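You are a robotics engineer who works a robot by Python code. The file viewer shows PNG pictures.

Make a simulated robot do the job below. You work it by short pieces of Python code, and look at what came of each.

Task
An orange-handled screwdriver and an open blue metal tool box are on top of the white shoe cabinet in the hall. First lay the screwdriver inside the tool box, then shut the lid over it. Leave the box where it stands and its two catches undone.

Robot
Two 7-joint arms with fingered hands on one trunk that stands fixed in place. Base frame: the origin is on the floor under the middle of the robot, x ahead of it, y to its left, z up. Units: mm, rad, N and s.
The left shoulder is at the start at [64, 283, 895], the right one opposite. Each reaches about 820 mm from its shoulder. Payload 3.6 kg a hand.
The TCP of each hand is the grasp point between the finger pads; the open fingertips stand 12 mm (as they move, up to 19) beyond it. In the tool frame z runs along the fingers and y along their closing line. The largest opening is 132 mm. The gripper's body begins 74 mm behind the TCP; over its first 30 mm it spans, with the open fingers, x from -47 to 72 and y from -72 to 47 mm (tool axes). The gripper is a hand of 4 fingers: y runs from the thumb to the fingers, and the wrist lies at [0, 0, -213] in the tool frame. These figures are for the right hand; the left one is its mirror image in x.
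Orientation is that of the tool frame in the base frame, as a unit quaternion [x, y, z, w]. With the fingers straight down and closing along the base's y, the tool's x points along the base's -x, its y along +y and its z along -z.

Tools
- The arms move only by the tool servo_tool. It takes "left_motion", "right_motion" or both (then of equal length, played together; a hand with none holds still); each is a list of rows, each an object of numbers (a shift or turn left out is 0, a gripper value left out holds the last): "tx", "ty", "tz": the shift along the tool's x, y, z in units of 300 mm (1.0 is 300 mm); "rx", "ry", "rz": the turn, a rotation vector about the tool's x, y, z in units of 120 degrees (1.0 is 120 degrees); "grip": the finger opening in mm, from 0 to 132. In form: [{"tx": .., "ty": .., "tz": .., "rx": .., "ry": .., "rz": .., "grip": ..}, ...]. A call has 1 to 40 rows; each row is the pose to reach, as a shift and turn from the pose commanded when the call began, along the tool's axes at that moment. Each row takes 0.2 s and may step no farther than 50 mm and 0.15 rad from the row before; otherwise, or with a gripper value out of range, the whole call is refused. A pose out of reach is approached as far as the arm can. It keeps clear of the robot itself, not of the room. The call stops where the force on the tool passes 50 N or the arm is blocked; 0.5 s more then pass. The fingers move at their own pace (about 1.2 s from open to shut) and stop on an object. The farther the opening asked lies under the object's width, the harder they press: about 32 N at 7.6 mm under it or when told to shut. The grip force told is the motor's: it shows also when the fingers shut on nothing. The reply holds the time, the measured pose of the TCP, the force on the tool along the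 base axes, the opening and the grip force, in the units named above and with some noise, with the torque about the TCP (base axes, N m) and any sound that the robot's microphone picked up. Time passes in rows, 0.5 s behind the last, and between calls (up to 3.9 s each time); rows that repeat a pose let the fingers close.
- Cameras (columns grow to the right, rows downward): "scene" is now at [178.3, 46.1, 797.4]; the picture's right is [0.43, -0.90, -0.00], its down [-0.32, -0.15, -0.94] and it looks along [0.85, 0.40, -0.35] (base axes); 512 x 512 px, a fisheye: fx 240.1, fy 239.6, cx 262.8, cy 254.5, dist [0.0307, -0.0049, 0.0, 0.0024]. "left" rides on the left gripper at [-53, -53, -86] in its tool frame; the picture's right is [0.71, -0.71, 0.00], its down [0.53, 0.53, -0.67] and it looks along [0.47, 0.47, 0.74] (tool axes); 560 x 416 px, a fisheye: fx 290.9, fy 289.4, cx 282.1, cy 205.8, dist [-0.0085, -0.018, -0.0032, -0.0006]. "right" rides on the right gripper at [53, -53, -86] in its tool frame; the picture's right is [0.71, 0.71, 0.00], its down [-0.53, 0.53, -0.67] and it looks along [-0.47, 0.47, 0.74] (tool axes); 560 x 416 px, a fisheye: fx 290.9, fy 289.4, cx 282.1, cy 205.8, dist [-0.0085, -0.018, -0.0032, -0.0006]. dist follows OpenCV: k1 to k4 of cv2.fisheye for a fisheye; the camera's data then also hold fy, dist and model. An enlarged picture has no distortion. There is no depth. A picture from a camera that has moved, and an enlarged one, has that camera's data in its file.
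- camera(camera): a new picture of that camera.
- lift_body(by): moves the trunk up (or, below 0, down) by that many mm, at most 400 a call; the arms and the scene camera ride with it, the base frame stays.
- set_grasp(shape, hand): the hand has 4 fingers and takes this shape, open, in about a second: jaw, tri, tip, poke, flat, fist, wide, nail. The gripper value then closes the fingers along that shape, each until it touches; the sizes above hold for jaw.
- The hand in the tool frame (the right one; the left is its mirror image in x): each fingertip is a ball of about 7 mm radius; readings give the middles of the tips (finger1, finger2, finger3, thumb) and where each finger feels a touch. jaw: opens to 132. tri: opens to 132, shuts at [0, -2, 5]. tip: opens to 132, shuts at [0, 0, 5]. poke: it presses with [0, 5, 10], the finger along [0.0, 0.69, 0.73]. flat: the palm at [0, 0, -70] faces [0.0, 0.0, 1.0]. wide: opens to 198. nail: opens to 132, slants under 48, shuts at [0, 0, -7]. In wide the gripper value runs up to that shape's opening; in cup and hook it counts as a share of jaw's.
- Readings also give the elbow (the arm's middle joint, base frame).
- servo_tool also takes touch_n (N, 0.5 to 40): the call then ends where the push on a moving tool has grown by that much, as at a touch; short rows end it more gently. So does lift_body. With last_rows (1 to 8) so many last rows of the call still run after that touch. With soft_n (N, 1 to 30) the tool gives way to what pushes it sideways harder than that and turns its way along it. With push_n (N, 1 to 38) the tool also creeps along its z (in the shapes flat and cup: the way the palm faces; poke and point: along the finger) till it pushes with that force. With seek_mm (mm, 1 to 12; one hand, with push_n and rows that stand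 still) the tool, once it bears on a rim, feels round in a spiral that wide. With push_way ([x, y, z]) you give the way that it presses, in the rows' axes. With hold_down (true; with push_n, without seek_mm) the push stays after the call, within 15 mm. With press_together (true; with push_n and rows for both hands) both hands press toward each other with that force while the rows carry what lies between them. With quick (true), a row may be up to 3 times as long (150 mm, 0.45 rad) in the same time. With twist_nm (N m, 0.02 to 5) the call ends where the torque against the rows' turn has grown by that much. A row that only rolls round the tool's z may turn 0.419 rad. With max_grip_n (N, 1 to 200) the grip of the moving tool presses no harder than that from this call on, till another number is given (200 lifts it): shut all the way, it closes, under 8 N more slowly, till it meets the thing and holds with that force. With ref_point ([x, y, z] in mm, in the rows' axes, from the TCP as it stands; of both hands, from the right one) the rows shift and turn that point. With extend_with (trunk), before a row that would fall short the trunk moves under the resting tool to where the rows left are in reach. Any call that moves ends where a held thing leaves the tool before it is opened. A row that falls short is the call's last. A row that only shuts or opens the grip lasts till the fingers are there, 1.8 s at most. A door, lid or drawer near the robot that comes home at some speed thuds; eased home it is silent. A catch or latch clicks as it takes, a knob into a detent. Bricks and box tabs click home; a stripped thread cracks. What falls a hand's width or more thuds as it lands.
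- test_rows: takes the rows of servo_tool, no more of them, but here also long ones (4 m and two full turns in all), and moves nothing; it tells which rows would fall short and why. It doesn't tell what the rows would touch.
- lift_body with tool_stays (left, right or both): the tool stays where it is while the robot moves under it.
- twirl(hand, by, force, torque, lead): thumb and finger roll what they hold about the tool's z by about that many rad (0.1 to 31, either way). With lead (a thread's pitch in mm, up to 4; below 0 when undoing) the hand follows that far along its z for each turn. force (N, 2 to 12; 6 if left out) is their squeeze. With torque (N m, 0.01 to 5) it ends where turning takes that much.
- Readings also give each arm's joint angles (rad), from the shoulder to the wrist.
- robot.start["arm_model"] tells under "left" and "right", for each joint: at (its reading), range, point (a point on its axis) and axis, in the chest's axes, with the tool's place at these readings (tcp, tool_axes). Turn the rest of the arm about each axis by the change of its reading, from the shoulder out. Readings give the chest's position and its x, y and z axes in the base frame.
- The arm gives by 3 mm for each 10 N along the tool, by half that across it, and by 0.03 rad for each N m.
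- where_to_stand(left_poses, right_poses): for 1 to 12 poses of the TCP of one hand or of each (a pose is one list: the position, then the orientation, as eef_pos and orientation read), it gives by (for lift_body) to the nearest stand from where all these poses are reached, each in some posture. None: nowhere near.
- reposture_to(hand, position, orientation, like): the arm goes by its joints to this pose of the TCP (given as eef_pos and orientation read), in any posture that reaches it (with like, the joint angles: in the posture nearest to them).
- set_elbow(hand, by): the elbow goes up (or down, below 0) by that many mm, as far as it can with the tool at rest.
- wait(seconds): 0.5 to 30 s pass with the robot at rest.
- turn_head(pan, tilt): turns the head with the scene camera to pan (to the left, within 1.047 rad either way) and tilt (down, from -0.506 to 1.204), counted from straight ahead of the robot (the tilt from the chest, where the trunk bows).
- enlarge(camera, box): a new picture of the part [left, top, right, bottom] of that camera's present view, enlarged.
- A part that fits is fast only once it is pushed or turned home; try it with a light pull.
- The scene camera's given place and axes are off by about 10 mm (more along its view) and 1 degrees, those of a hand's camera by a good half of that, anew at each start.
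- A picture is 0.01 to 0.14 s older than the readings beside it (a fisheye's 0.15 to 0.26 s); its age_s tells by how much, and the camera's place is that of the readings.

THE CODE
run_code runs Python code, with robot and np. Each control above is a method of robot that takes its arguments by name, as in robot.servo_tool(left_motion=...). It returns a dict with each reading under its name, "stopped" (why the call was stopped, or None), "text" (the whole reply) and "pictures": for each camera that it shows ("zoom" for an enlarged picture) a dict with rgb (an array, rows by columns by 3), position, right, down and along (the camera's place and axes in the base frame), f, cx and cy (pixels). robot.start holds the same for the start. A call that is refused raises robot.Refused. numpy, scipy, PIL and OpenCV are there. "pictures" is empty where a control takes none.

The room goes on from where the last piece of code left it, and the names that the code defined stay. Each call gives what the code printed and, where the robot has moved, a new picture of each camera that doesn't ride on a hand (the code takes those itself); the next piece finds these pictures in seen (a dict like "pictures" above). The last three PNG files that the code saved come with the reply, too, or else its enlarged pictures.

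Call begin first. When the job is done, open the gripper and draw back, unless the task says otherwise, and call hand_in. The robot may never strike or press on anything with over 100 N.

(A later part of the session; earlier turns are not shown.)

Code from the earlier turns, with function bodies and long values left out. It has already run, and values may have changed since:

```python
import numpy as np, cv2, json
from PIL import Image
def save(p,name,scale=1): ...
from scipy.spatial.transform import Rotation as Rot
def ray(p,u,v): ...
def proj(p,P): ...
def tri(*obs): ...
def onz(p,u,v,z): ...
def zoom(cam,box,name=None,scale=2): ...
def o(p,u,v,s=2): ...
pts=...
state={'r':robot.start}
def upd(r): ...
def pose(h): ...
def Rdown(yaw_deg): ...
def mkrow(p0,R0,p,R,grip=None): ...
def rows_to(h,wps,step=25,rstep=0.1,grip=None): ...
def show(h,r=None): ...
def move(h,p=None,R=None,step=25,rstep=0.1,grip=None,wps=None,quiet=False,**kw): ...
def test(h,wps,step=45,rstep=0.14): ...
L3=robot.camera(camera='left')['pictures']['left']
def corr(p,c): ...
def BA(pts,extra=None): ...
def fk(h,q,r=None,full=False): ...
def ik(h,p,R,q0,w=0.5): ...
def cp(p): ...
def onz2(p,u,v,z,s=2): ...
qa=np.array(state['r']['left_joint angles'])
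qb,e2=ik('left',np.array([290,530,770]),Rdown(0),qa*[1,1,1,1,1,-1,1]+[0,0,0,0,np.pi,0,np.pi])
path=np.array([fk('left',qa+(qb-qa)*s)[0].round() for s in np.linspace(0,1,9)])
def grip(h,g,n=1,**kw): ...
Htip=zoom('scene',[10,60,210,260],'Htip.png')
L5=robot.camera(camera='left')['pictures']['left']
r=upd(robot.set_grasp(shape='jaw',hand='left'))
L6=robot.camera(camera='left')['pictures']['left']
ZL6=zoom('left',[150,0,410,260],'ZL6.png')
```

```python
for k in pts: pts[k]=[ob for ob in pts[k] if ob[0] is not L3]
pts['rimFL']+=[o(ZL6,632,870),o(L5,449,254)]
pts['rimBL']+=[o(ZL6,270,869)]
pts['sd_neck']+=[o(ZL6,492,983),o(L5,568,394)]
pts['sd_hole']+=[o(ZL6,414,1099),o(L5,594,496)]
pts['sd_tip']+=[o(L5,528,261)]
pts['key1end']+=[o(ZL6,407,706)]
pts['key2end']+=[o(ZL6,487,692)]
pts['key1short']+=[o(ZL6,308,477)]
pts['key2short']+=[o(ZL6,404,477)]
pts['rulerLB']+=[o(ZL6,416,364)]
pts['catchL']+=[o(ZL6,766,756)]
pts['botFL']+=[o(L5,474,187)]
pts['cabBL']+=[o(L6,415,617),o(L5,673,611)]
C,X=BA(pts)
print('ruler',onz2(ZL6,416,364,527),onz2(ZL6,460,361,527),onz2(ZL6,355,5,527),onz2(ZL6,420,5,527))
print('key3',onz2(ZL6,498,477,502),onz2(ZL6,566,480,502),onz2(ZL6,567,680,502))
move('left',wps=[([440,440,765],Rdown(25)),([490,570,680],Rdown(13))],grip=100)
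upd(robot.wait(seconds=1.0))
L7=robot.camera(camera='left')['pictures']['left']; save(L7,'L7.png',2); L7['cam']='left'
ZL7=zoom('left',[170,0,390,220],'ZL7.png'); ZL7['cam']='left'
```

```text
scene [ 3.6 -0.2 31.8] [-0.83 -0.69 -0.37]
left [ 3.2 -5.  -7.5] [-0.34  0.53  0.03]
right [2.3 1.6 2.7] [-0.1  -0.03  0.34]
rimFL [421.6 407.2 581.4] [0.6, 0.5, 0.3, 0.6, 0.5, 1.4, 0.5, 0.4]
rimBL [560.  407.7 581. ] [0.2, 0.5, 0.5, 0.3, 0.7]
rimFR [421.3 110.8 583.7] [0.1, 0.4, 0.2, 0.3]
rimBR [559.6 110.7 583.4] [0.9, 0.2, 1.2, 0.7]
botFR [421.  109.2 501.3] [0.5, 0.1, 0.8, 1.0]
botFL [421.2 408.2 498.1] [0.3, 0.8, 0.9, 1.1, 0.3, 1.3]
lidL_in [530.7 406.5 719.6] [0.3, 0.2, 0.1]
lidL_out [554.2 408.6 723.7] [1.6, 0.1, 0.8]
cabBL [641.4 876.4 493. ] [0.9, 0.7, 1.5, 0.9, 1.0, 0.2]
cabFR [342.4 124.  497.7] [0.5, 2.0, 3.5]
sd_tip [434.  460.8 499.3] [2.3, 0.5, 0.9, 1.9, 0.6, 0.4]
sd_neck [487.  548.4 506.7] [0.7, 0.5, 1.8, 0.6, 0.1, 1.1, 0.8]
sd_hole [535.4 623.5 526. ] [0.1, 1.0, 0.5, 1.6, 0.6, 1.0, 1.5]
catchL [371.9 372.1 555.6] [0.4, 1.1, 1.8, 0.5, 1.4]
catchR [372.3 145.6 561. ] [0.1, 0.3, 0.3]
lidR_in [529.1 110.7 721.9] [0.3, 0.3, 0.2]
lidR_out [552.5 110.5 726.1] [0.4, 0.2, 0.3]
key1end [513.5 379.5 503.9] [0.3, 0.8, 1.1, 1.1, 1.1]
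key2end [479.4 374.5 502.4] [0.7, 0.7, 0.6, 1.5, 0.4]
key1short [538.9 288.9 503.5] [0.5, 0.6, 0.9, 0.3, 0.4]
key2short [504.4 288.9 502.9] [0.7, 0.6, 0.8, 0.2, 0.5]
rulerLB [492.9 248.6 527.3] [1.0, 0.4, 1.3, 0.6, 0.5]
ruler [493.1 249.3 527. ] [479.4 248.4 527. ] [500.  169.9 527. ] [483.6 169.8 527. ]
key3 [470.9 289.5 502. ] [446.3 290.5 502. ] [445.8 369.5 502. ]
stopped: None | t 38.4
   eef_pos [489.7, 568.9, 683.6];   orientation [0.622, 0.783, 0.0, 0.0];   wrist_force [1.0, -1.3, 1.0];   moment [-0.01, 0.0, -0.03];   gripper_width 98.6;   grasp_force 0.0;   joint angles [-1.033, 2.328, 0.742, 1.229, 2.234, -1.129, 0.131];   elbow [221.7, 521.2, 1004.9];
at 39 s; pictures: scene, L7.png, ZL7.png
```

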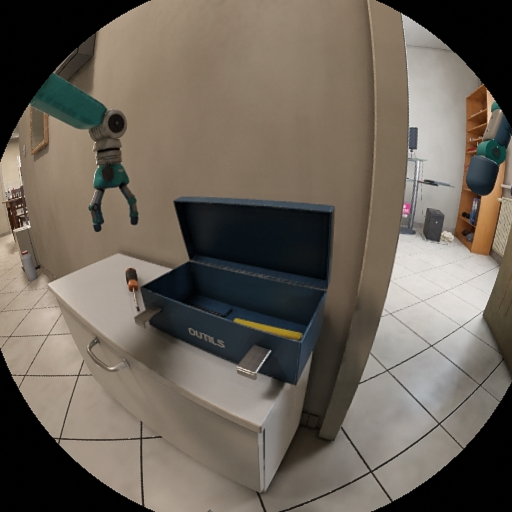

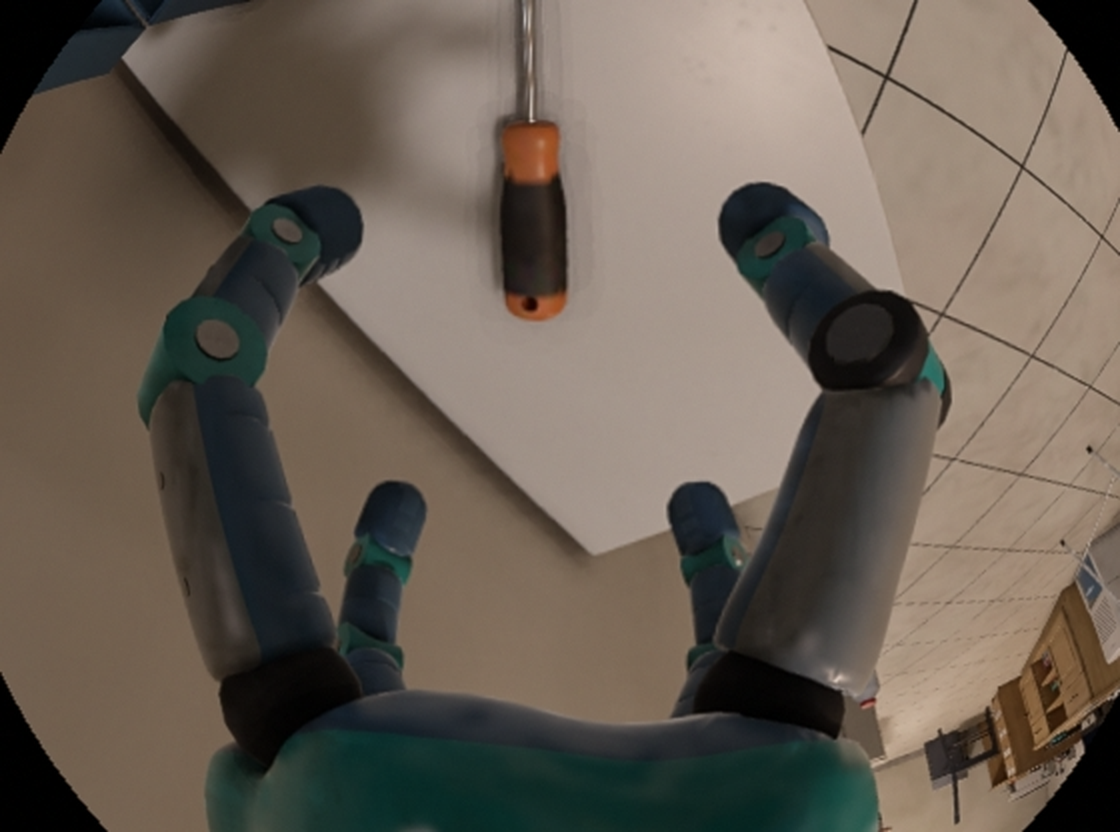

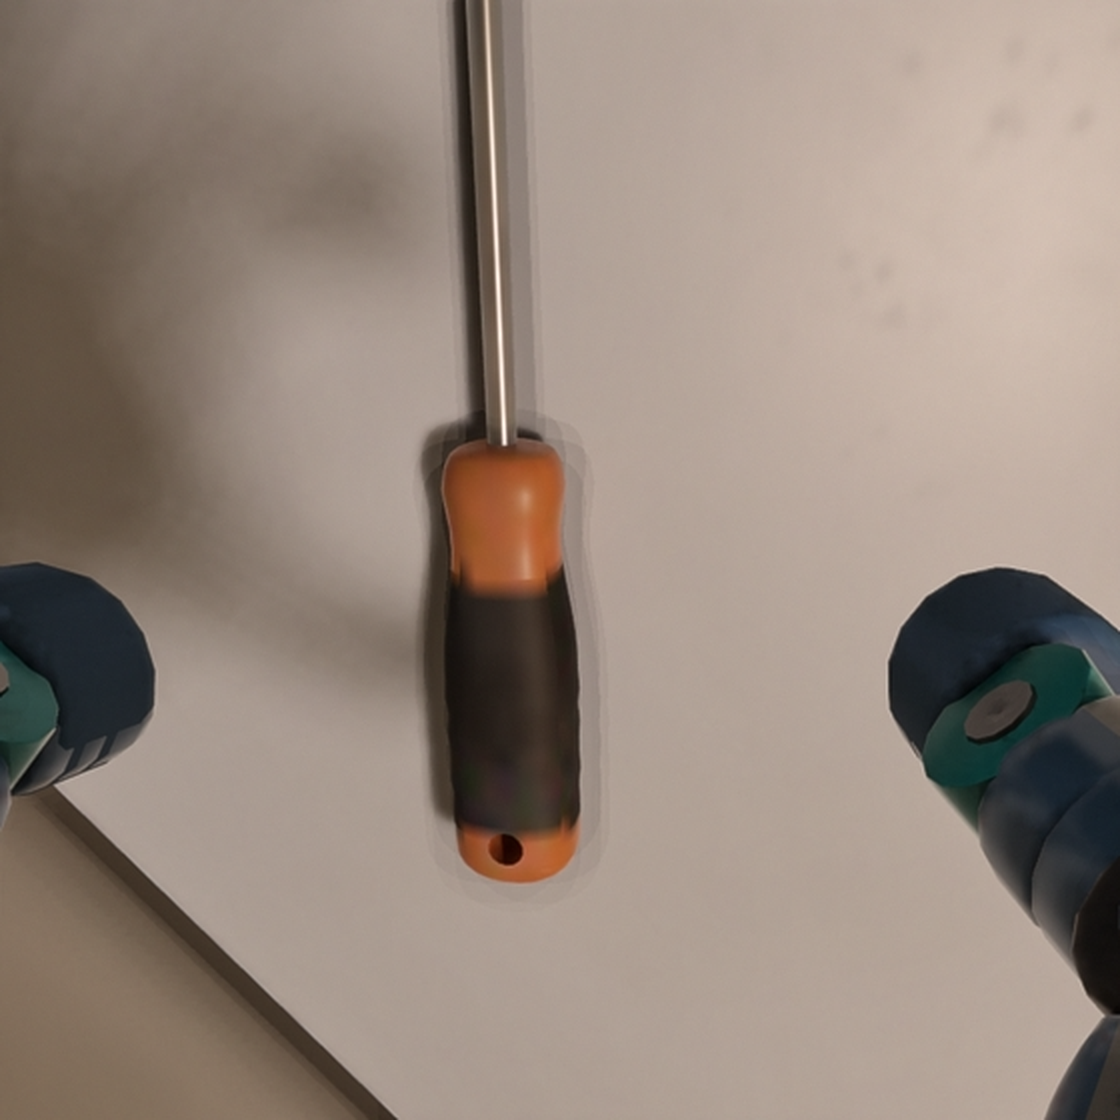

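```python
pts['sd_neck']+=[o(ZL7,502,444)]
pts['sd_hole']+=[o(ZL7,506,849)]
pts['cabBL']+=[o(L7,594,555)]
C,X=BA(pts)
for v,(a,b) in ((480,(444,565)),(540,(452,560)),(600,(447,572)),(680,(445,578)),(760,(450,580)),(830,(457,578))):
    A=onz2(ZL7,a,v,511);B=onz2(ZL7,b,v,511);print(v,(A+B)/2,np.linalg.norm(A-B).round(1))
print('end',onz2(ZL7,520,882,518))
r=state['r'];p0,R_=pose('left')
for t in r['left_fingertips']:
    W=p0+R_.apply(t);print(t,proj(L7,W)*2+.5,proj(cp(L7),W)*2+.5)
```

```text
scene [ 3.9 -0.3 32.2] [-0.86 -0.73 -0.35]
left [ 2.7 -4.9 -7.3] [-0.31  0.6   0.05]
right [2.1 1.7 3. ] [-0.08 -0.01  0.35]
rimFL [421.7 407.2 581.3] [0.7, 0.5, 0.3, 0.6, 0.5, 1.4, 0.5, 0.4]
rimBL [560.1 407.9 580.6] [0.2, 0.5, 0.5, 0.3, 0.7]
rimFR [421.4 110.8 583.6] [0.1, 0.4, 0.2, 0.3]
rimBR [559.8 110.8 583. ] [1.0, 0.2, 1.2, 0.8]
botFR [421.1 109.3 501.2] [0.5, 0.1, 0.8, 1.0]
botFL [421.2 408.2 497.9] [0.3, 0.8, 0.9, 1.0, 0.3, 1.3]
lidL_in [530.9 406.5 719.3] [0.3, 0.2, 0.1]
lidL_out [554.3 408.5 723.5] [1.6, 0.1, 0.8]
cabBL [640.6 876.  493. ] [1.0, 0.9, 1.5, 0.6, 0.7, 0.4, 0.6]
cabFR [342.5 124.  497.7] [0.5, 2.0, 3.5]
sd_tip [434.  460.9 499.3] [2.3, 0.5, 0.9, 1.9, 0.5, 0.4]
sd_neck [487.  548.6 506.4] [0.7, 0.5, 1.7, 0.5, 0.1, 1.2, 0.9, 0.2]
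sd_hole [534.9 623.1 526.2] [0.1, 0.9, 0.7, 1.7, 0.9, 0.7, 1.3, 0.3]
catchL [372.  372.1 555.5] [0.4, 1.1, 1.8, 0.5, 1.4]
catchR [372.4 145.5 561. ] [0.1, 0.3, 0.3]
lidR_in [529.3 110.8 721.6] [0.3, 0.3, 0.2]
lidR_out [552.7 110.6 725.8] [0.5, 0.2, 0.3]
key1end [513.5 379.5 503.6] [0.3, 0.8, 1.1, 1.1, 1.1]
key2end [479.5 374.5 502.2] [0.7, 0.7, 0.6, 1.5, 0.4]
key1short [539.  289.  503.2] [0.5, 0.6, 0.9, 0.3, 0.4]
key2short [504.5 289.  502.6] [0.7, 0.6, 0.8, 0.2, 0.5]
rulerLB [493.1 248.7 527. ] [1.0, 0.4, 1.3, 0.6, 0.5]
480 [489.55 554.05 511.  ] 26.0
540 [496.1 564.4 511. ] 24.0
600 [502.75 575.75 511.  ] 28.8
680 [512.95 591.85 511.  ] 32.1
760 [523.75 609.8  511.  ] 33.1
830 [534.4 627.1 511. ] 32.2
end [540.2 637.4 518. ]
[-55.7, -0.7, 5.1] [332.94290269 206.26972037] [325.75242041 242.07956027]
[0.3, 55.5, 4.8] [406.47649478 502.7097885 ] [398.71513692 513.43036755]
[57.2, -0.2, 5.0] [717.51546441 504.51399368] [694.38754902 515.24024749]
[0.2, -56.0, 6.2] [784.64218307 205.55477646] [753.55896786 239.03988469]
at 39 s; pictures: none, as the robot has not moved
```

```python
Htip['cam']='scene'
qH=np.array([-0.546, 1.977, 0.717, 2.124, 1.843, -1.306, 0.644])
def wrist(h,q,r=None):
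    t,Rt,pp=fk(h,q,r,full=True); fa=pp[5]-pp[4]; fa/=np.linalg.norm(fa); z=Rt.apply([0,0,1]); ax=np.cross(fa,z); ax/=np.linalg.norm(ax)
    return t,Rt,pp,ax
t,Rt,pp,ax=wrist('left',qH); print(t,pp[5],ax)
W=np.array([369.2,419.2,721.9+213])
im=cv2.resize(np.ascontiguousarray(Htip['rgb']).astype(np.uint8),None,fx=2,fy=2)
e1=np.array([0,0,1.]);e2=np.cross(ax,e1)
for L,col in ((-55,(255,0,0)),(55,(0,255,0)),(-40,(255,255,0)),(40,(0,255,255))):
    for a in np.linspace(0,6.28,40):
        u=proj(cp(Htip),W+ax*L+35*(np.cos(a)*e1+np.sin(a)*e2))*2; cv2.circle(im,(int(u[0]),int(u[1])),2,col,-1)
Image.fromarray(im).save('w.png')
G=np.array([516.5,597.7,512]); 
move('left',[G[0],G[1],570],Rdown(13.4),grip=90)
upd(robot.wait(seconds=0.7)); show('left')
L8=robot.camera(camera='left')['pictures']['left']; save(L8,'L8.png',2); L8['cam']='left'
```

```text
[369.89546906 418.89434648 722.94137004] [369.34487429 418.92095621 935.84325941] [0.60473028 0.79642904 0.00143939]
stopped: None | t 40.5
   eef_pos [504.0, 588.0, 620.1];   orientation [0.622, 0.783, 0.002, 0.001];   wrist_force [0.1, -0.5, 0.4];   moment [-0.02, 0.01, 0.01];   gripper_width 88.1;   grasp_force 0.0;   joint angles [-1.178, 2.562, 0.45, 1.023, 2.693, -0.942, -0.145];   elbow [277.7, 486.5, 981.3];
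stopped: None | t 41.2
   eef_pos [504.1, 587.7, 620.3];   orientation [0.622, 0.783, 0.002, 0.001];   wrist_force [0.1, -0.4, -0.6];   moment [0.0, 0.0, 0.03];   gripper_width 88.9;   grasp_force 0.0;   joint angles [-1.178, 2.562, 0.45, 1.025, 2.69, -0.942, -0.145];   elbow [277.7, 486.5, 981.3];
at 41 s; pictures: scene, w.png, L8.png
```

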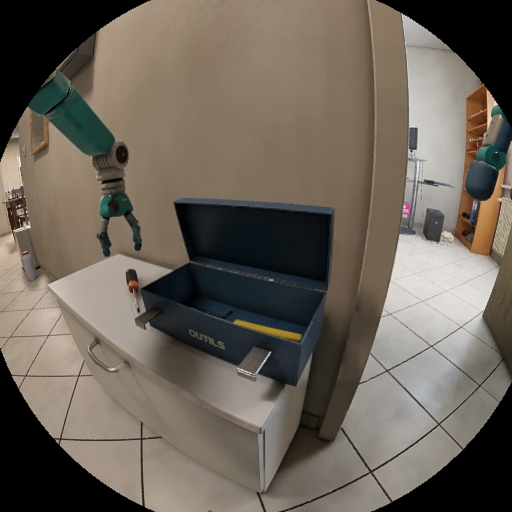

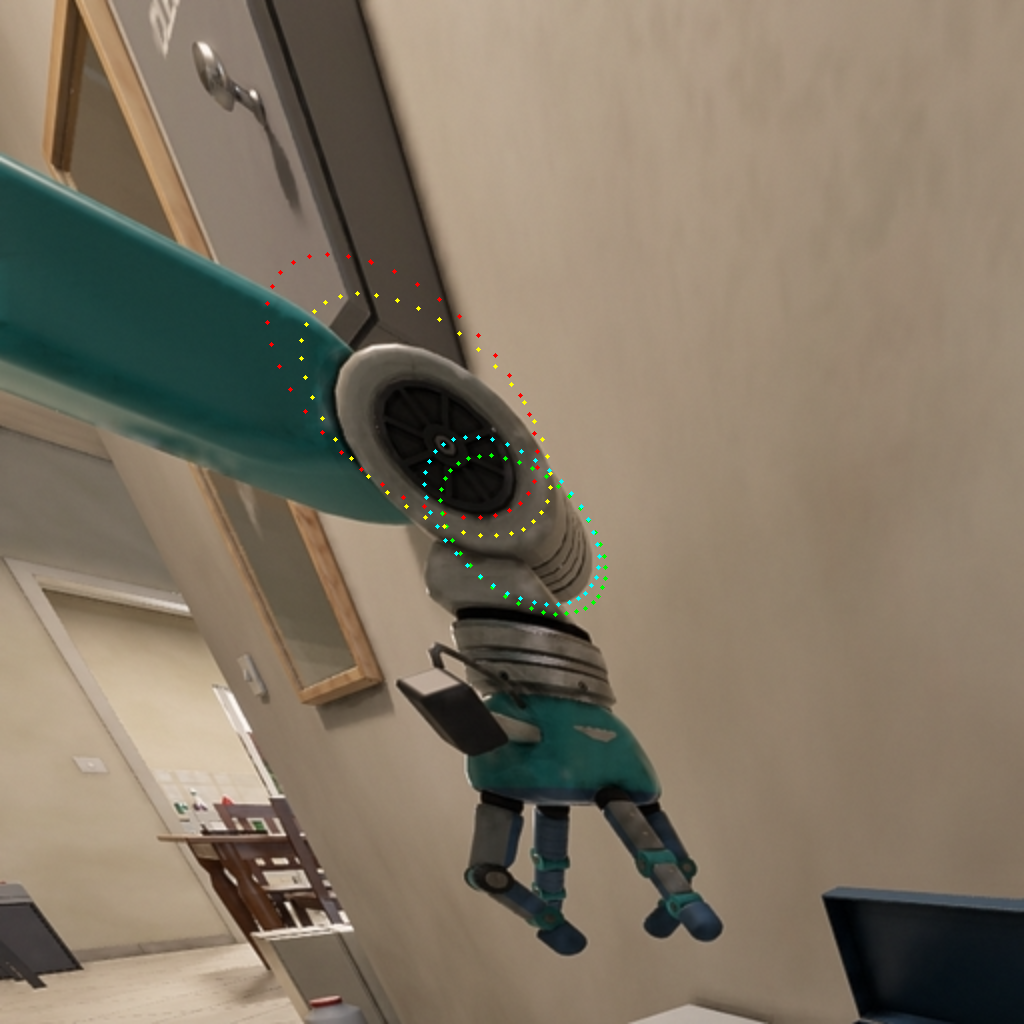

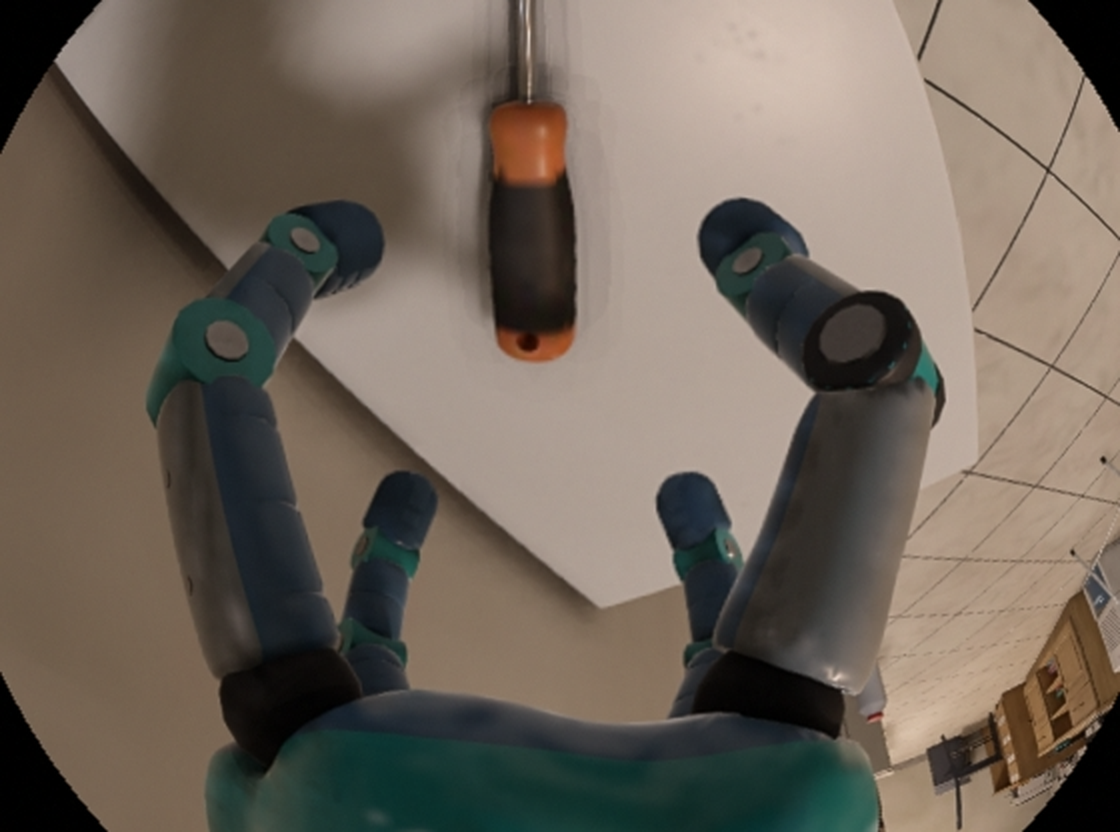

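```python
move('left',[495,575,660],Rdown(13.4))
r=upd(robot.set_elbow(hand='left',by=-160)); print(r['text'])
test('left',[([G[0],G[1],570],Rdown(13.4)),([G[0],G[1],505],None)])
```

```text
stopped: None | t 42.0
   eef_pos [494.2, 574.4, 661.3];   orientation [0.619, 0.786, 0.003, 0.0];   wrist_force [-0.6, 0.2, 0.1];   moment [0.01, -0.01, -0.05];   gripper_width 89.0;   grasp_force 0.1;   joint angles [-1.0, 2.454, 0.48, 1.183, 2.485, -0.997, 0.01];   elbow [247.3, 498.0, 1011.4];
clock: 43.1
left_eef_pos: [494.7, 574.7, 661.4]
left_orientation: [0.619, 0.786, 0.002, 0.0]
left_wrist_force: [0.3, 0.2, 0.3]
left_moment: [0.0, 0.0, 0.01]
left_gripper_width: 89.0
left_grasp_force: 0.1
left_shape: jaw
left_fingertips: [[-50.6, -0.1, 5.0], [0.0, 50.8, 6.0], [50.9, 0.1, 4.3], [0.2, -51.1, 5.3]]
left_joint angles: [-1.112, 2.367, 0.747, 1.176, 2.279, -1.082, 0.103]
left_elbow: [236.9, 514.5, 995.3]
left hand out of reach, approached as far as the arm can: row 1
right_eef_pos: [349.8, -80.1, 790.3]
right_orientation: [-0.001, 1.0, 0.0, -0.001]
right_wrist_force: [0.4, -0.4, -0.2]
right_moment: [0.01, 0.02, -0.01]
right_gripper_width: 131.9
right_grasp_force: 0.0
right_shape: jaw
right_fingertips: [[72.5, -0.2, 4.7], [0.1, 72.7, 4.2], [-71.9, 0.0, 5.1], [-0.1, -73.2, 4.9]]
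right_joint angles: [1.82, 0.77, -1.054, 2.15, 1.834, -1.707, 0.236]
right_elbow: [384.9, -362.2, 956.9]
trunk travel left (down, up): [-170.0, 506.0]
chest position: [47.9, 0.7, 890.9]
chest axes: [[0.974, 0.0, -0.2264], [0.0, 1.0, -0.0001], [0.2264, 0.0001, 0.974]]
head pan, tilt: [0.443, 0.356]
5 left hand would fall short: row 2, 3, 4, 5 (row 2: joint 1, 2 at its end (1 is at the shoulder); short by 21.0 mm and 0.0 rad; another posture of the arm reaches the last pose; with extend_with the robot looks for a place from which the rows are in reach)
left fingertips at the last pose, as now bent (base frame): [[527.0, 548.0, 498.0], [565.0, 609.0, 497.0], [503.0, 647.0, 498.0], [466.0, 586.0, 498.0]]
at 43 s; pictures: scene
```

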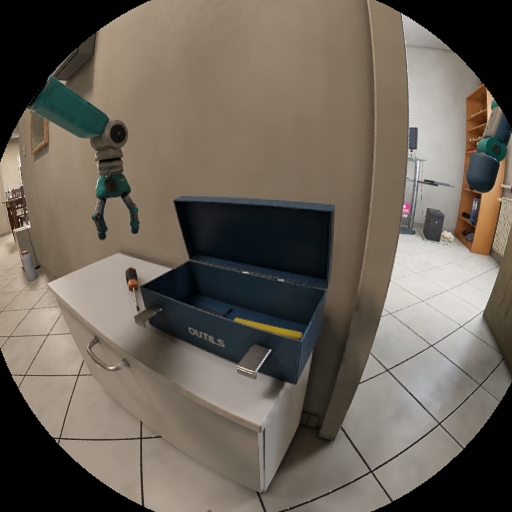

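```python
tgt=np.array([400,540,700])
qa,e=ik('left',tgt,Rdown(13.4),np.array(state['r']['left_joint angles']))
for q0 in ([0.5,1.2,0.0,1.6,1.4,-1.8,0.4],[0.3,1.3,0.2,1.6,1.4,-1.8,0.4],[0.7,1.1,-0.2,1.6,1.4,-1.8,0.4]):
    qb,e2=ik('left',tgt,Rdown(13.4),np.array(q0))
    print(qa.round(2),qb.round(2),e2,fk('left',qb,full=True)[2][3].round())
    print(np.array([fk('left',qa+(qb-qa)*s)[0].round() for s in np.linspace(0,1,7)]))
```

```text
[-0.93  1.95  0.92  1.73  1.86 -1.27  0.45] [ 0.28  1.34  0.25  1.81  1.4  -1.91  0.5 ] 0.001064811298546237 [129. 584. 822.]
[[400. 540. 700.]
 [386. 567. 718.]
 [373. 584. 724.]
 [367. 589. 721.]
 [369. 583. 713.]
 [380. 566. 704.]
 [400. 540. 700.]]
[-0.93  1.95  0.92  1.73  1.86 -1.27  0.45] [ 0.27  1.37  0.24  1.81  1.42 -1.88  0.51] 0.00047252779034700755 [127. 586. 829.]
[[400. 540. 700.]
 [386. 566. 717.]
 [375. 582. 723.]
 [368. 587. 721.]
 [370. 581. 713.]
 [381. 565. 704.]
 [400. 540. 700.]]
[-0.93  1.95  0.92  1.73  1.86 -1.27  0.45] [ 0.3   1.31  0.27  1.81  1.37 -1.94  0.49] 0.0016994853111558194 [131. 582. 814.]
[[400. 540. 700.]
 [385. 568. 719.]
 [372. 586. 725.]
 [365. 591. 722.]
 [367. 585. 713.]
 [379. 568. 704.]
 [400. 540. 700.]]
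at 43 s; pictures: none, as the robot has not moved
```

```python
move('left',tgt,Rdown(13.4))
qb=[0.27,1.37,0.24,1.81,1.42,-1.88,0.51]
r=upd(robot.reposture_to(hand='left',position=[float(v) for v in tgt],orientation=[float(v) for v in Rdown(13.4).as_quat()],like=qb)); show('left')
test('left',[([G[0],G[1],600],Rdown(13.4)),([G[0],G[1],505],None)])
```

```text
stopped: None | t 44.5
   eef_pos [400.3, 539.3, 699.1];   orientation [0.618, 0.786, 0.0, -0.001];   wrist_force [0.1, -0.7, -0.1];   moment [-0.02, 0.01, 0.0];   gripper_width 89.0;   grasp_force 0.2;   joint angles [-0.606, 1.957, 0.59, 1.747, 1.881, -1.258, 0.452];   elbow [124.2, 571.5, 992.7];
stopped: None | t 46.6
   eef_pos [400.5, 540.5, 700.2];   orientation [0.618, 0.786, -0.001, -0.001];   wrist_force [0.2, -0.1, -1.1];   moment [0.0, -0.02, -0.01];   gripper_width 89.0;   grasp_force 0.0;   joint angles [0.222, 1.489, 0.176, 1.805, 1.518, -1.752, 0.522];   elbow [120.3, 590.9, 867.2];
7 every row is in reach
left fingertips at the last pose, as now bent (base frame): [[528.0, 547.0, 500.0], [566.0, 608.0, 499.0], [505.0, 646.0, 500.0], [467.0, 585.0, 500.0]]
at 47 s; pictures: scene
```

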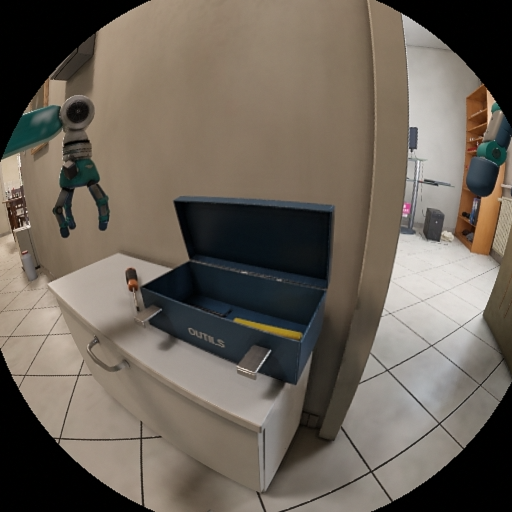

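```python
def snap(cam,name=None,scale=2):
    p=robot.camera(camera=cam)['pictures'][cam]; p['cam']=cam
    if name: save(p,name,scale)
    return p
move('left',wps=[([G[0],G[1],610],Rdown(13.4)),([G[0],G[1],555],None)],step=20)
upd(robot.wait(seconds=0.7)); show('left')
L9=snap('left','L9.png')
```

```text
stopped: None | t 49.2
   eef_pos [515.8, 596.2, 555.0];   orientation [0.622, 0.783, 0.001, -0.001];   wrist_force [-0.2, -0.7, 0.1];   moment [0.01, 0.01, 0.01];   gripper_width 89.0;   grasp_force 0.2;   joint angles [0.768, 1.127, -0.37, 1.033, 1.176, -1.536, 0.112];   elbow [234.3, 534.0, 791.6];
stopped: None | t 49.9
   eef_pos [515.6, 596.2, 555.2];   orientation [0.621, 0.784, 0.002, -0.001];   wrist_force [1.3, 0.8, 0.5];   moment [-0.02, -0.01, 0.03];   gripper_width 89.0;   grasp_force 0.0;   joint angles [0.768, 1.129, -0.37, 1.035, 1.176, -1.536, 0.112];   elbow [234.3, 534.0, 791.6];
at 50 s; pictures: scene, L9.png
```

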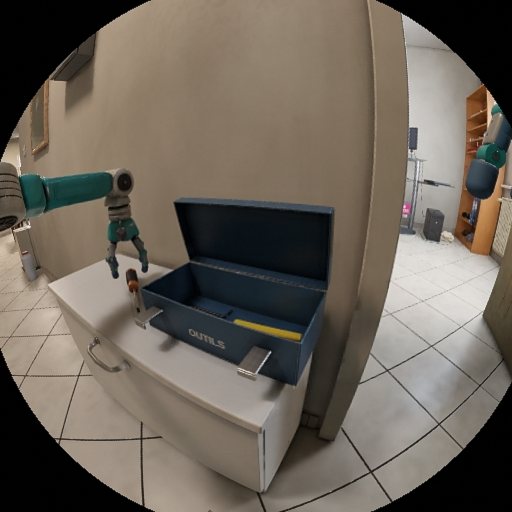

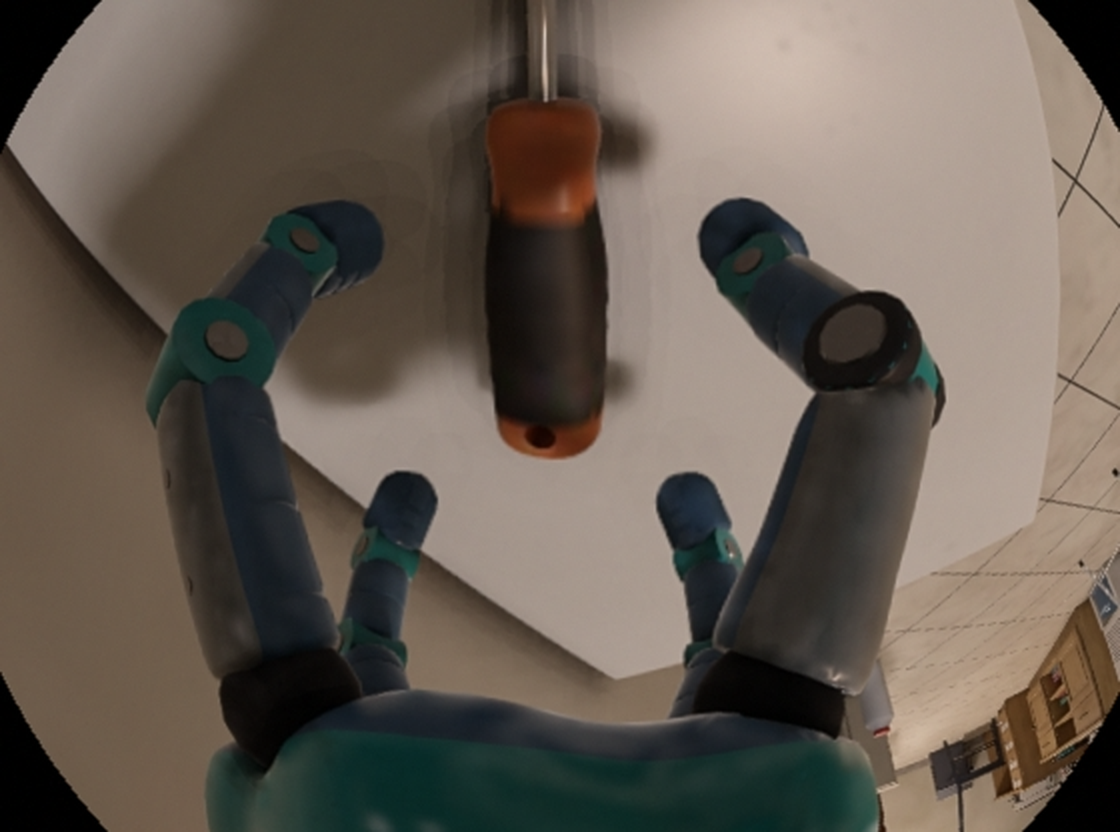

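```python
move('left',[G[0],G[1],520],Rdown(13.4),step=10,grip=80,touch_n=4)
r=move('left',[G[0],G[1],500],Rdown(13.4),step=2,touch_n=3)
print(r['text'][:900])
L10=snap('left','L10.png')
```

```text
stopped: None | t 51.7
   eef_pos [516.6, 598.4, 518.9];   orientation [0.621, 0.784, -0.002, 0.002];   wrist_force [0.3, 0.8, 0.4];   moment [0.02, 0.03, -0.01];   gripper_width 79.2;   grasp_force 0.1;   joint angles [0.764, 1.07, -0.386, 0.939, 1.152, -1.463, 0.061];   elbow [238.1, 525.7, 776.4];
stopped: stopped in row 5 (left hand): the force on the tool changed by as much as was asked; the commanded pose now lies on the row's line, as far along as the tool got | t 53.2
   eef_pos [516.9, 599.1, 512.3];   orientation [0.621, 0.784, 0.0, 0.003];   wrist_force [-0.3, -0.7, 1.3];   moment [0.04, -0.03, 0.01];   gripper_width 79.3;   grasp_force 0.1;   joint angles [0.77, 1.058, -0.389, 0.915, 1.147, -1.45, 0.049];   elbow [240.1, 523.7, 774.9];
   left_touch [None, [1.6, 47.8, 12.9], [47.9, -0.7, 12.9], None]
clock: 53.2
left_eef_pos: [516.9, 599.1, 512.3]
left_orientation: [0.621, 0.784, 0.0, 0.003]
left_wrist_force: [-0.3, -0.7, 1.3]
left_moment: [0.04, -0.03, 0.01]
left_gripper_width: 79.3
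left_grasp_force: 0.1
left_shape: jaw
left_fingertips: [[-48.1, 0.3, 4.9], [0.2, 45.7, 5.2], [45.3, -0.5, 4.1], [0.4, -45.4, 4.9]]
left_touch: [-, [1.6, 47.8, 12.9], [47.9, -0.7, 12.9], -]
left_joint angles: [0.77, 1.058, -0.389, 0.915, 1.147, -1.45, 0.049]
left_elbow: [240.1, 523.7, 774.9]
right_eef_pos: [349.4, -80.2, 790.5]
right_orientation: [-0.001, 1.0, 0.0, -0.001]
right_wrist_force: [0.7, 0.0, 0.8]
right_moment: [0.02, 0.05, -0.01]
right_gripper_width: 131.9
right_grasp_force: 0.1
right_shape: jaw
right_fingertips: [[72.5, -0.2, 4.7], [0.1, 72.7, 4.2], [-71.9, 0.0, 5.1], [-0.1, -73.2, 4.9]]
right_joint angles: [1.815, 0.77, -1.066, 2.152, 1.827, -1.696, 0.232]
right_elbow: [383.9, -362.3, 963.0]
at 53 s; pictures: scene, L10.png
```

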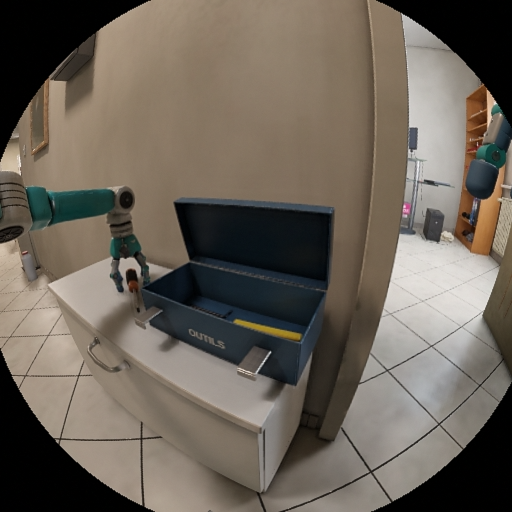

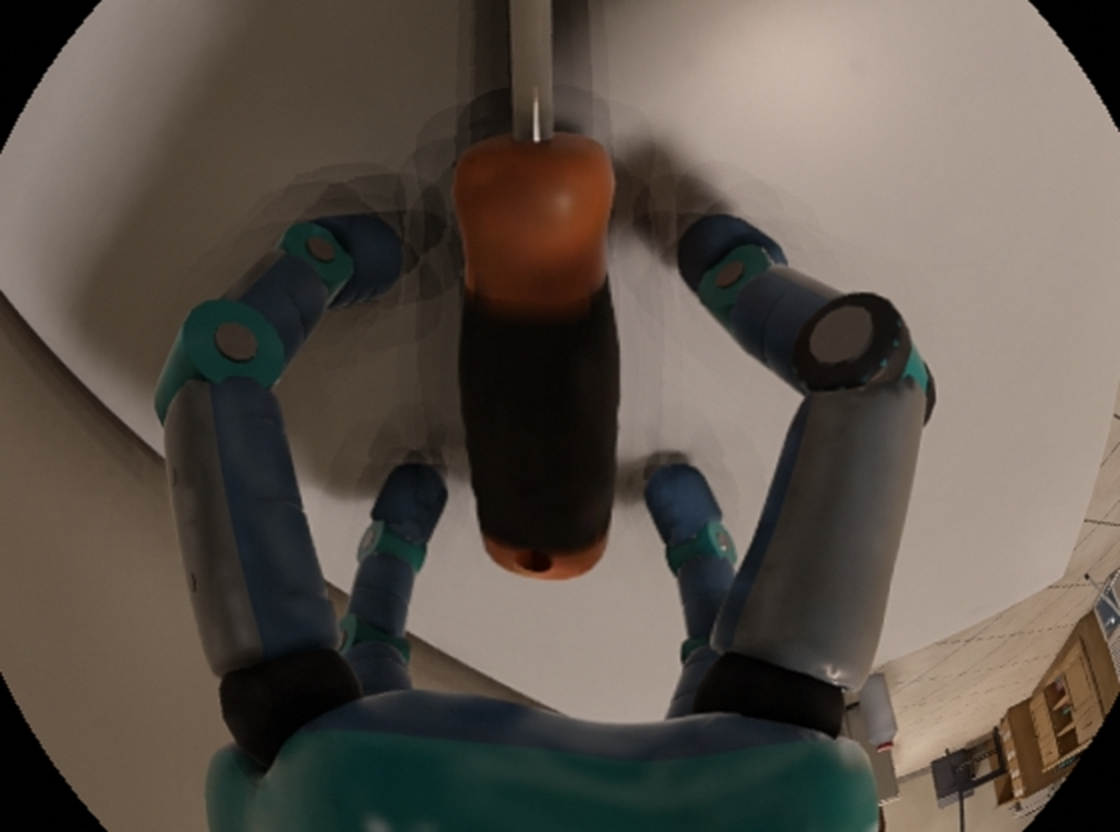

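```python
move('left',[517.2,598.3,515.3],Rdown(13.4),quiet=True)
rows=[{'grip':g} for g in (72,66,60,56,52,48,44,40,36,30,30,30)]
r=upd(robot.servo_tool(left_motion=rows,max_grip_n=16)); show('left'); print(r['left_fingertips'])
L11=snap('left','L11.png')
```

```text
stopped: None | t 56.6
   eef_pos [517.5, 597.3, 515.5];   orientation [0.62, 0.785, 0.001, -0.002];   wrist_force [0.3, 0.1, 0.5];   moment [-0.02, -0.01, 0.0];   gripper_width 48.0;   grasp_force 16.2;   joint angles [0.773, 1.061, -0.393, 0.929, 1.14, -1.461, 0.07];   elbow [242.6, 525.1, 775.6];
   left_touch [[-23.2, -3.3, 3.6], [2.8, 22.4, 3.3], [24.6, 2.6, 2.1], [-1.2, -24.5, 4.0]]
[[-26.3, -0.7, 2.5], [0.7, 27.0, 4.2], [26.9, 0.6, 4.4], [0.2, -28.2, 4.4]]
at 57 s; pictures: scene, L11.png
```

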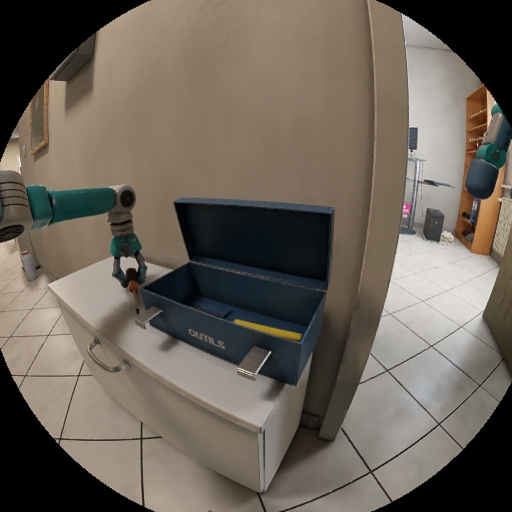

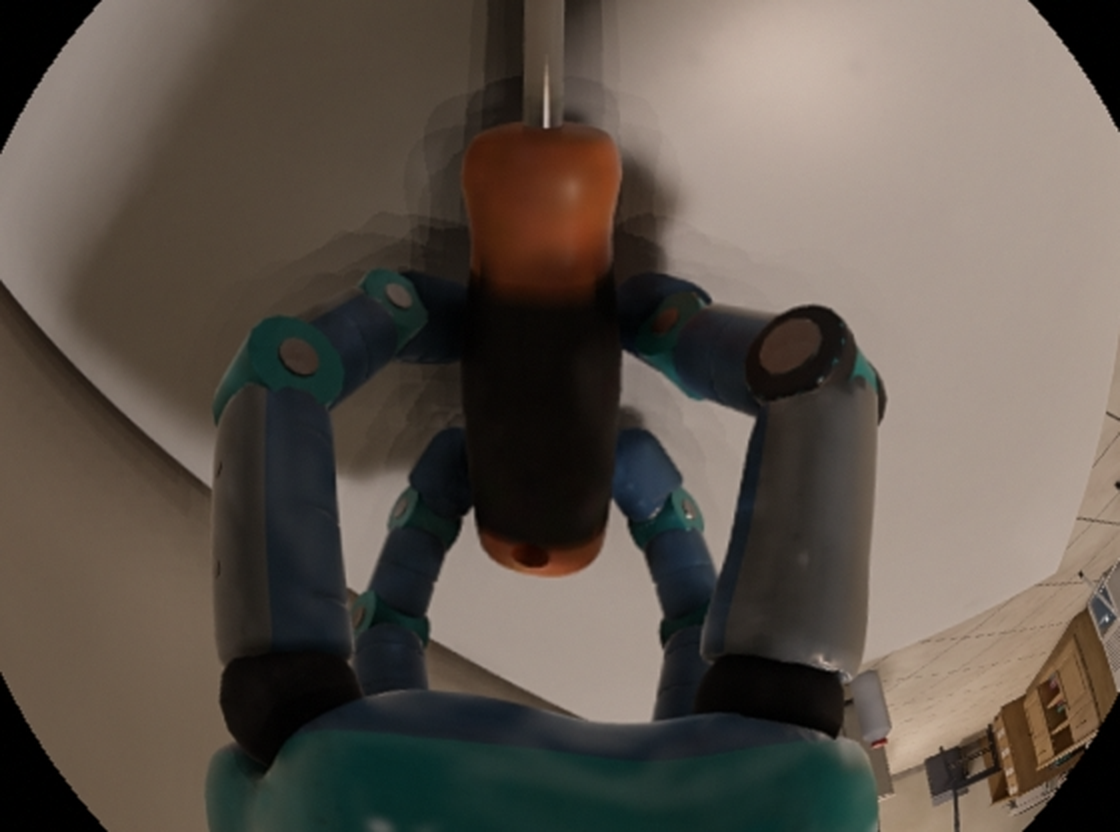

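```python
p0,_=pose('left')
move('left',[p0[0],p0[1],545],Rdown(13.4),step=5)
L12=snap('left','L12.png'); print(state['r']['left_fingertips'])
Zs=zoom('scene',[80,200,200,320],'Zs.png')
```

```text
stopped: None | t 58.2
   eef_pos [517.4, 596.9, 547.9];   orientation [0.618, 0.786, 0.0, 0.001];   wrist_force [0.1, 0.3, -0.7];   moment [0.03, -0.02, 0.03];   gripper_width 48.0;   grasp_force 15.7;   joint angles [0.77, 1.11, -0.365, 1.004, 1.164, -1.522, 0.103];   elbow [233.0, 530.2, 786.1];
   left_touch [[-22.8, -3.7, 2.6], [1.4, 22.5, 3.6], [23.9, 0.7, 1.9], [-2.0, -25.2, 4.3]]
[[-26.2, 0.5, 4.3], [-0.3, 26.0, 4.0], [26.9, 0.6, 4.4], [0.2, -28.2, 4.4]]
at 58 s; pictures: scene, L12.png, Zs.png
```

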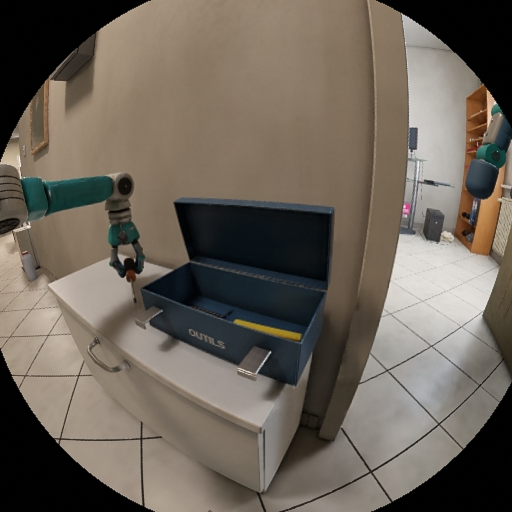

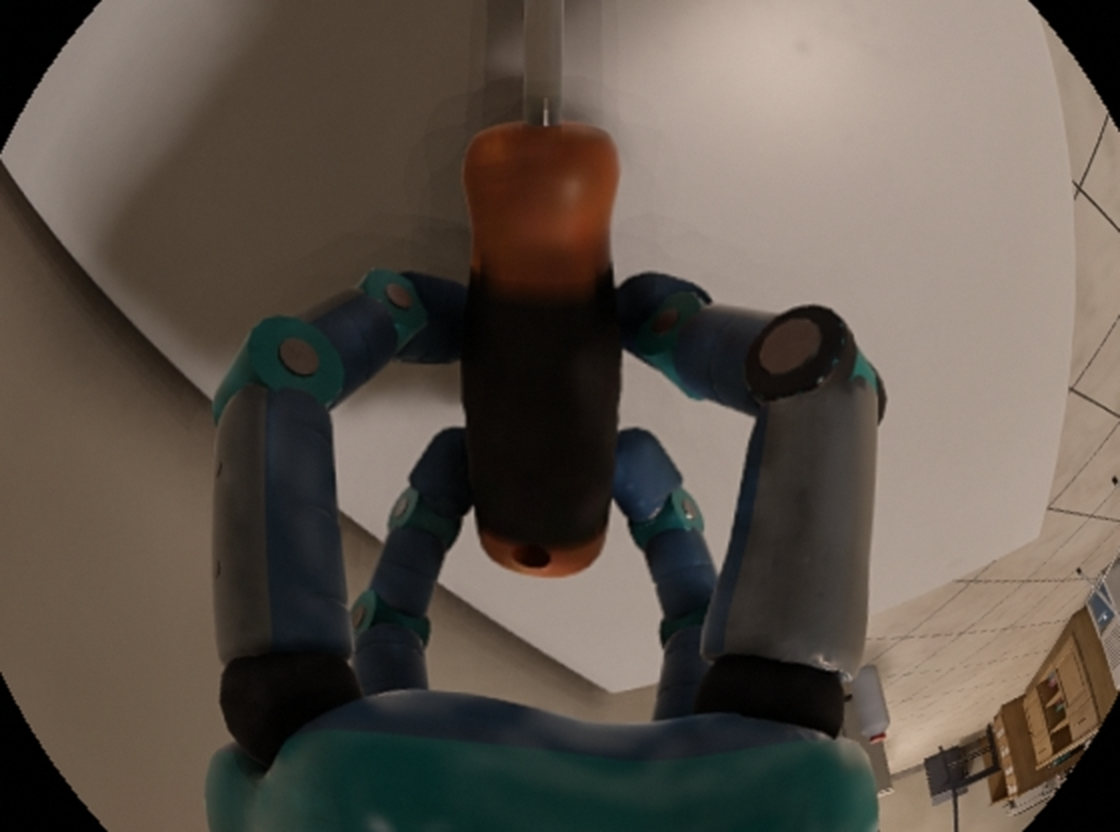

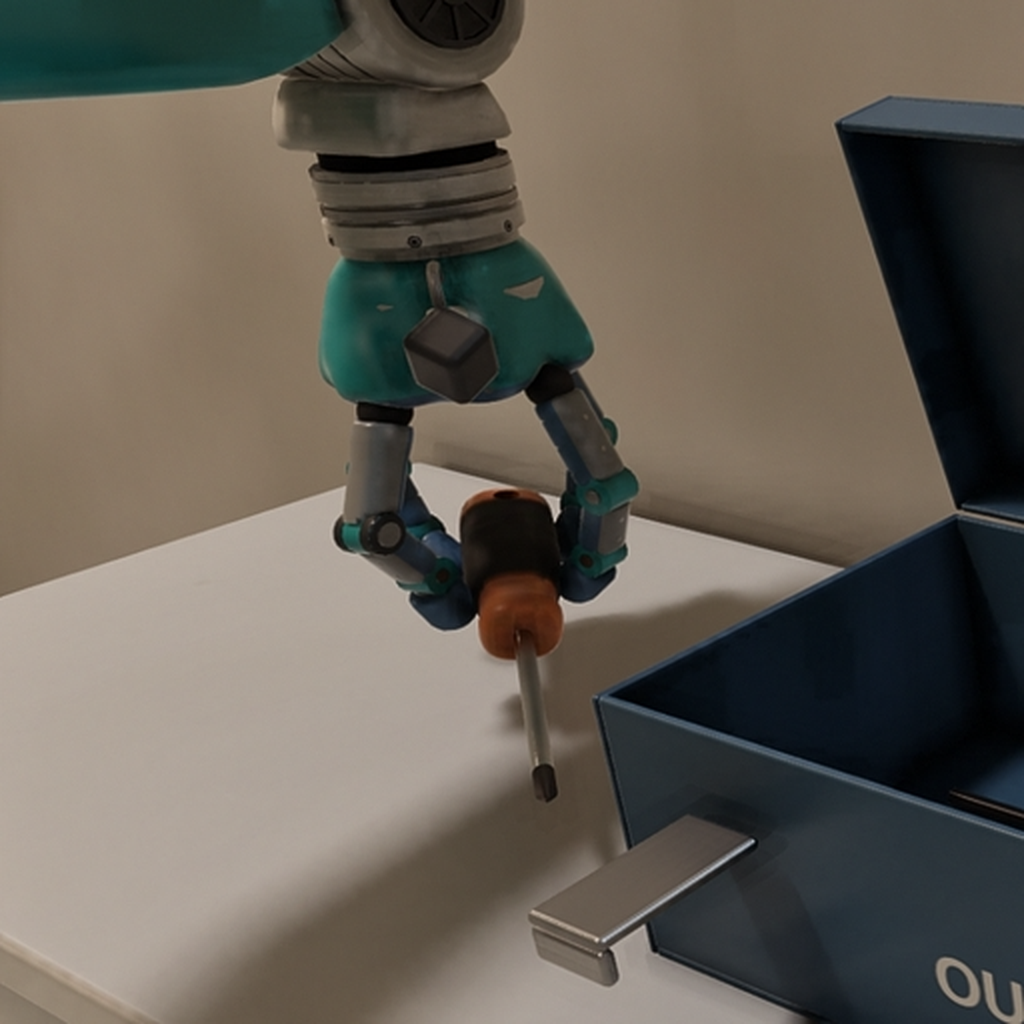

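```python
def tilt(R,deg,heading=90):
    # lean the wrist toward the robot: rotate about the horizontal axis with the given heading
    a=np.radians(heading); return Rot.from_rotvec(-np.radians(deg)*np.array([np.cos(a),np.sin(a),0]))*R
RP=tilt(Rdown(55.5),8,100.5); print(RP.apply([0,0,1]))
wps=[([505,597,635],Rdown(13.4)),([455,540,640],RP),([462,338,640],RP)]
test('left',wps+[([490,338,560],RP),([496,338,515],RP)])
move('left',wps=wps[:2],step=15,rstep=0.07)
```

```text
[ 0.13684263  0.02536228 -0.99026807]
17 every row is in reach
left fingertips at the last pose, as now bent (base frame): [[518.0, 324.0, 512.0], [511.0, 360.0, 512.0], [474.0, 354.0, 507.0], [481.0, 315.0, 507.0]]
stopped: None | t 62.1
   eef_pos [455.5, 538.2, 637.1];   orientation [0.296, 0.953, 0.031, 0.063];   wrist_force [0.5, 0.2, -0.6];   moment [0.01, 0.02, 0.0];   gripper_width 47.8;   grasp_force 15.8;   joint angles [0.354, 1.314, -0.003, 1.719, 1.272, -1.592, 1.213];   elbow [143.7, 580.1, 816.1];
   left_touch [[-23.1, -2.9, 3.0], [2.2, 23.3, 3.1], [23.9, 0.6, 2.5], [-1.8, -25.0, 3.9]]
at 62 s; pictures: scene
```

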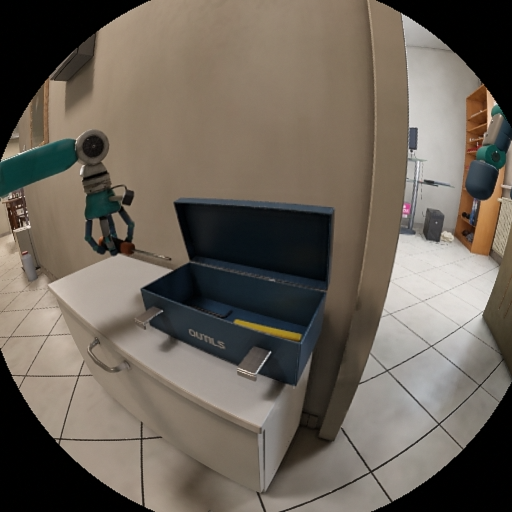

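```python
move('left',[462,338,640],RP,step=15)
upd(robot.wait(seconds=0.5)); show('left')
L13=snap('left','L13.png')
Zs=zoom('scene',[120,110,350,340],'Zs.png')
ZR=zoom('right',[240,200,440,400],'ZR.png')
```

```text
stopped: None | t 65.4
   eef_pos [462.9, 340.6, 641.6];   orientation [0.296, 0.953, 0.032, 0.06];   wrist_force [-0.9, 0.8, -1.0];   moment [0.04, 0.02, 0.01];   gripper_width 47.2;   grasp_force 15.8;   joint angles [0.768, 1.131, -0.44, 2.061, 1.182, -1.756, 1.822];   elbow [233.5, 535.0, 788.5];
   left_touch [[-23.2, -2.7, 3.6], [1.5, 22.9, 2.8], [24.2, 0.4, 2.4], [-1.3, -25.0, 3.9]]
stopped: None | t 65.9
   eef_pos [463.1, 340.8, 641.4];   orientation [0.296, 0.953, 0.032, 0.059];   wrist_force [-0.2, -0.5, -1.6];   moment [0.05, 0.01, 0.02];   gripper_width 47.2;   grasp_force 15.9;   joint angles [0.768, 1.131, -0.44, 2.061, 1.182, -1.754, 1.822];   elbow [233.5, 535.0, 788.5];
   left_touch [[-23.1, -2.9, 3.8], [1.9, 23.2, 2.5], [24.0, 1.5, 2.4], [-2.2, -24.8, 3.6]]
at 66 s; pictures: scene, L13.png, Zs.png, ZR.png
```

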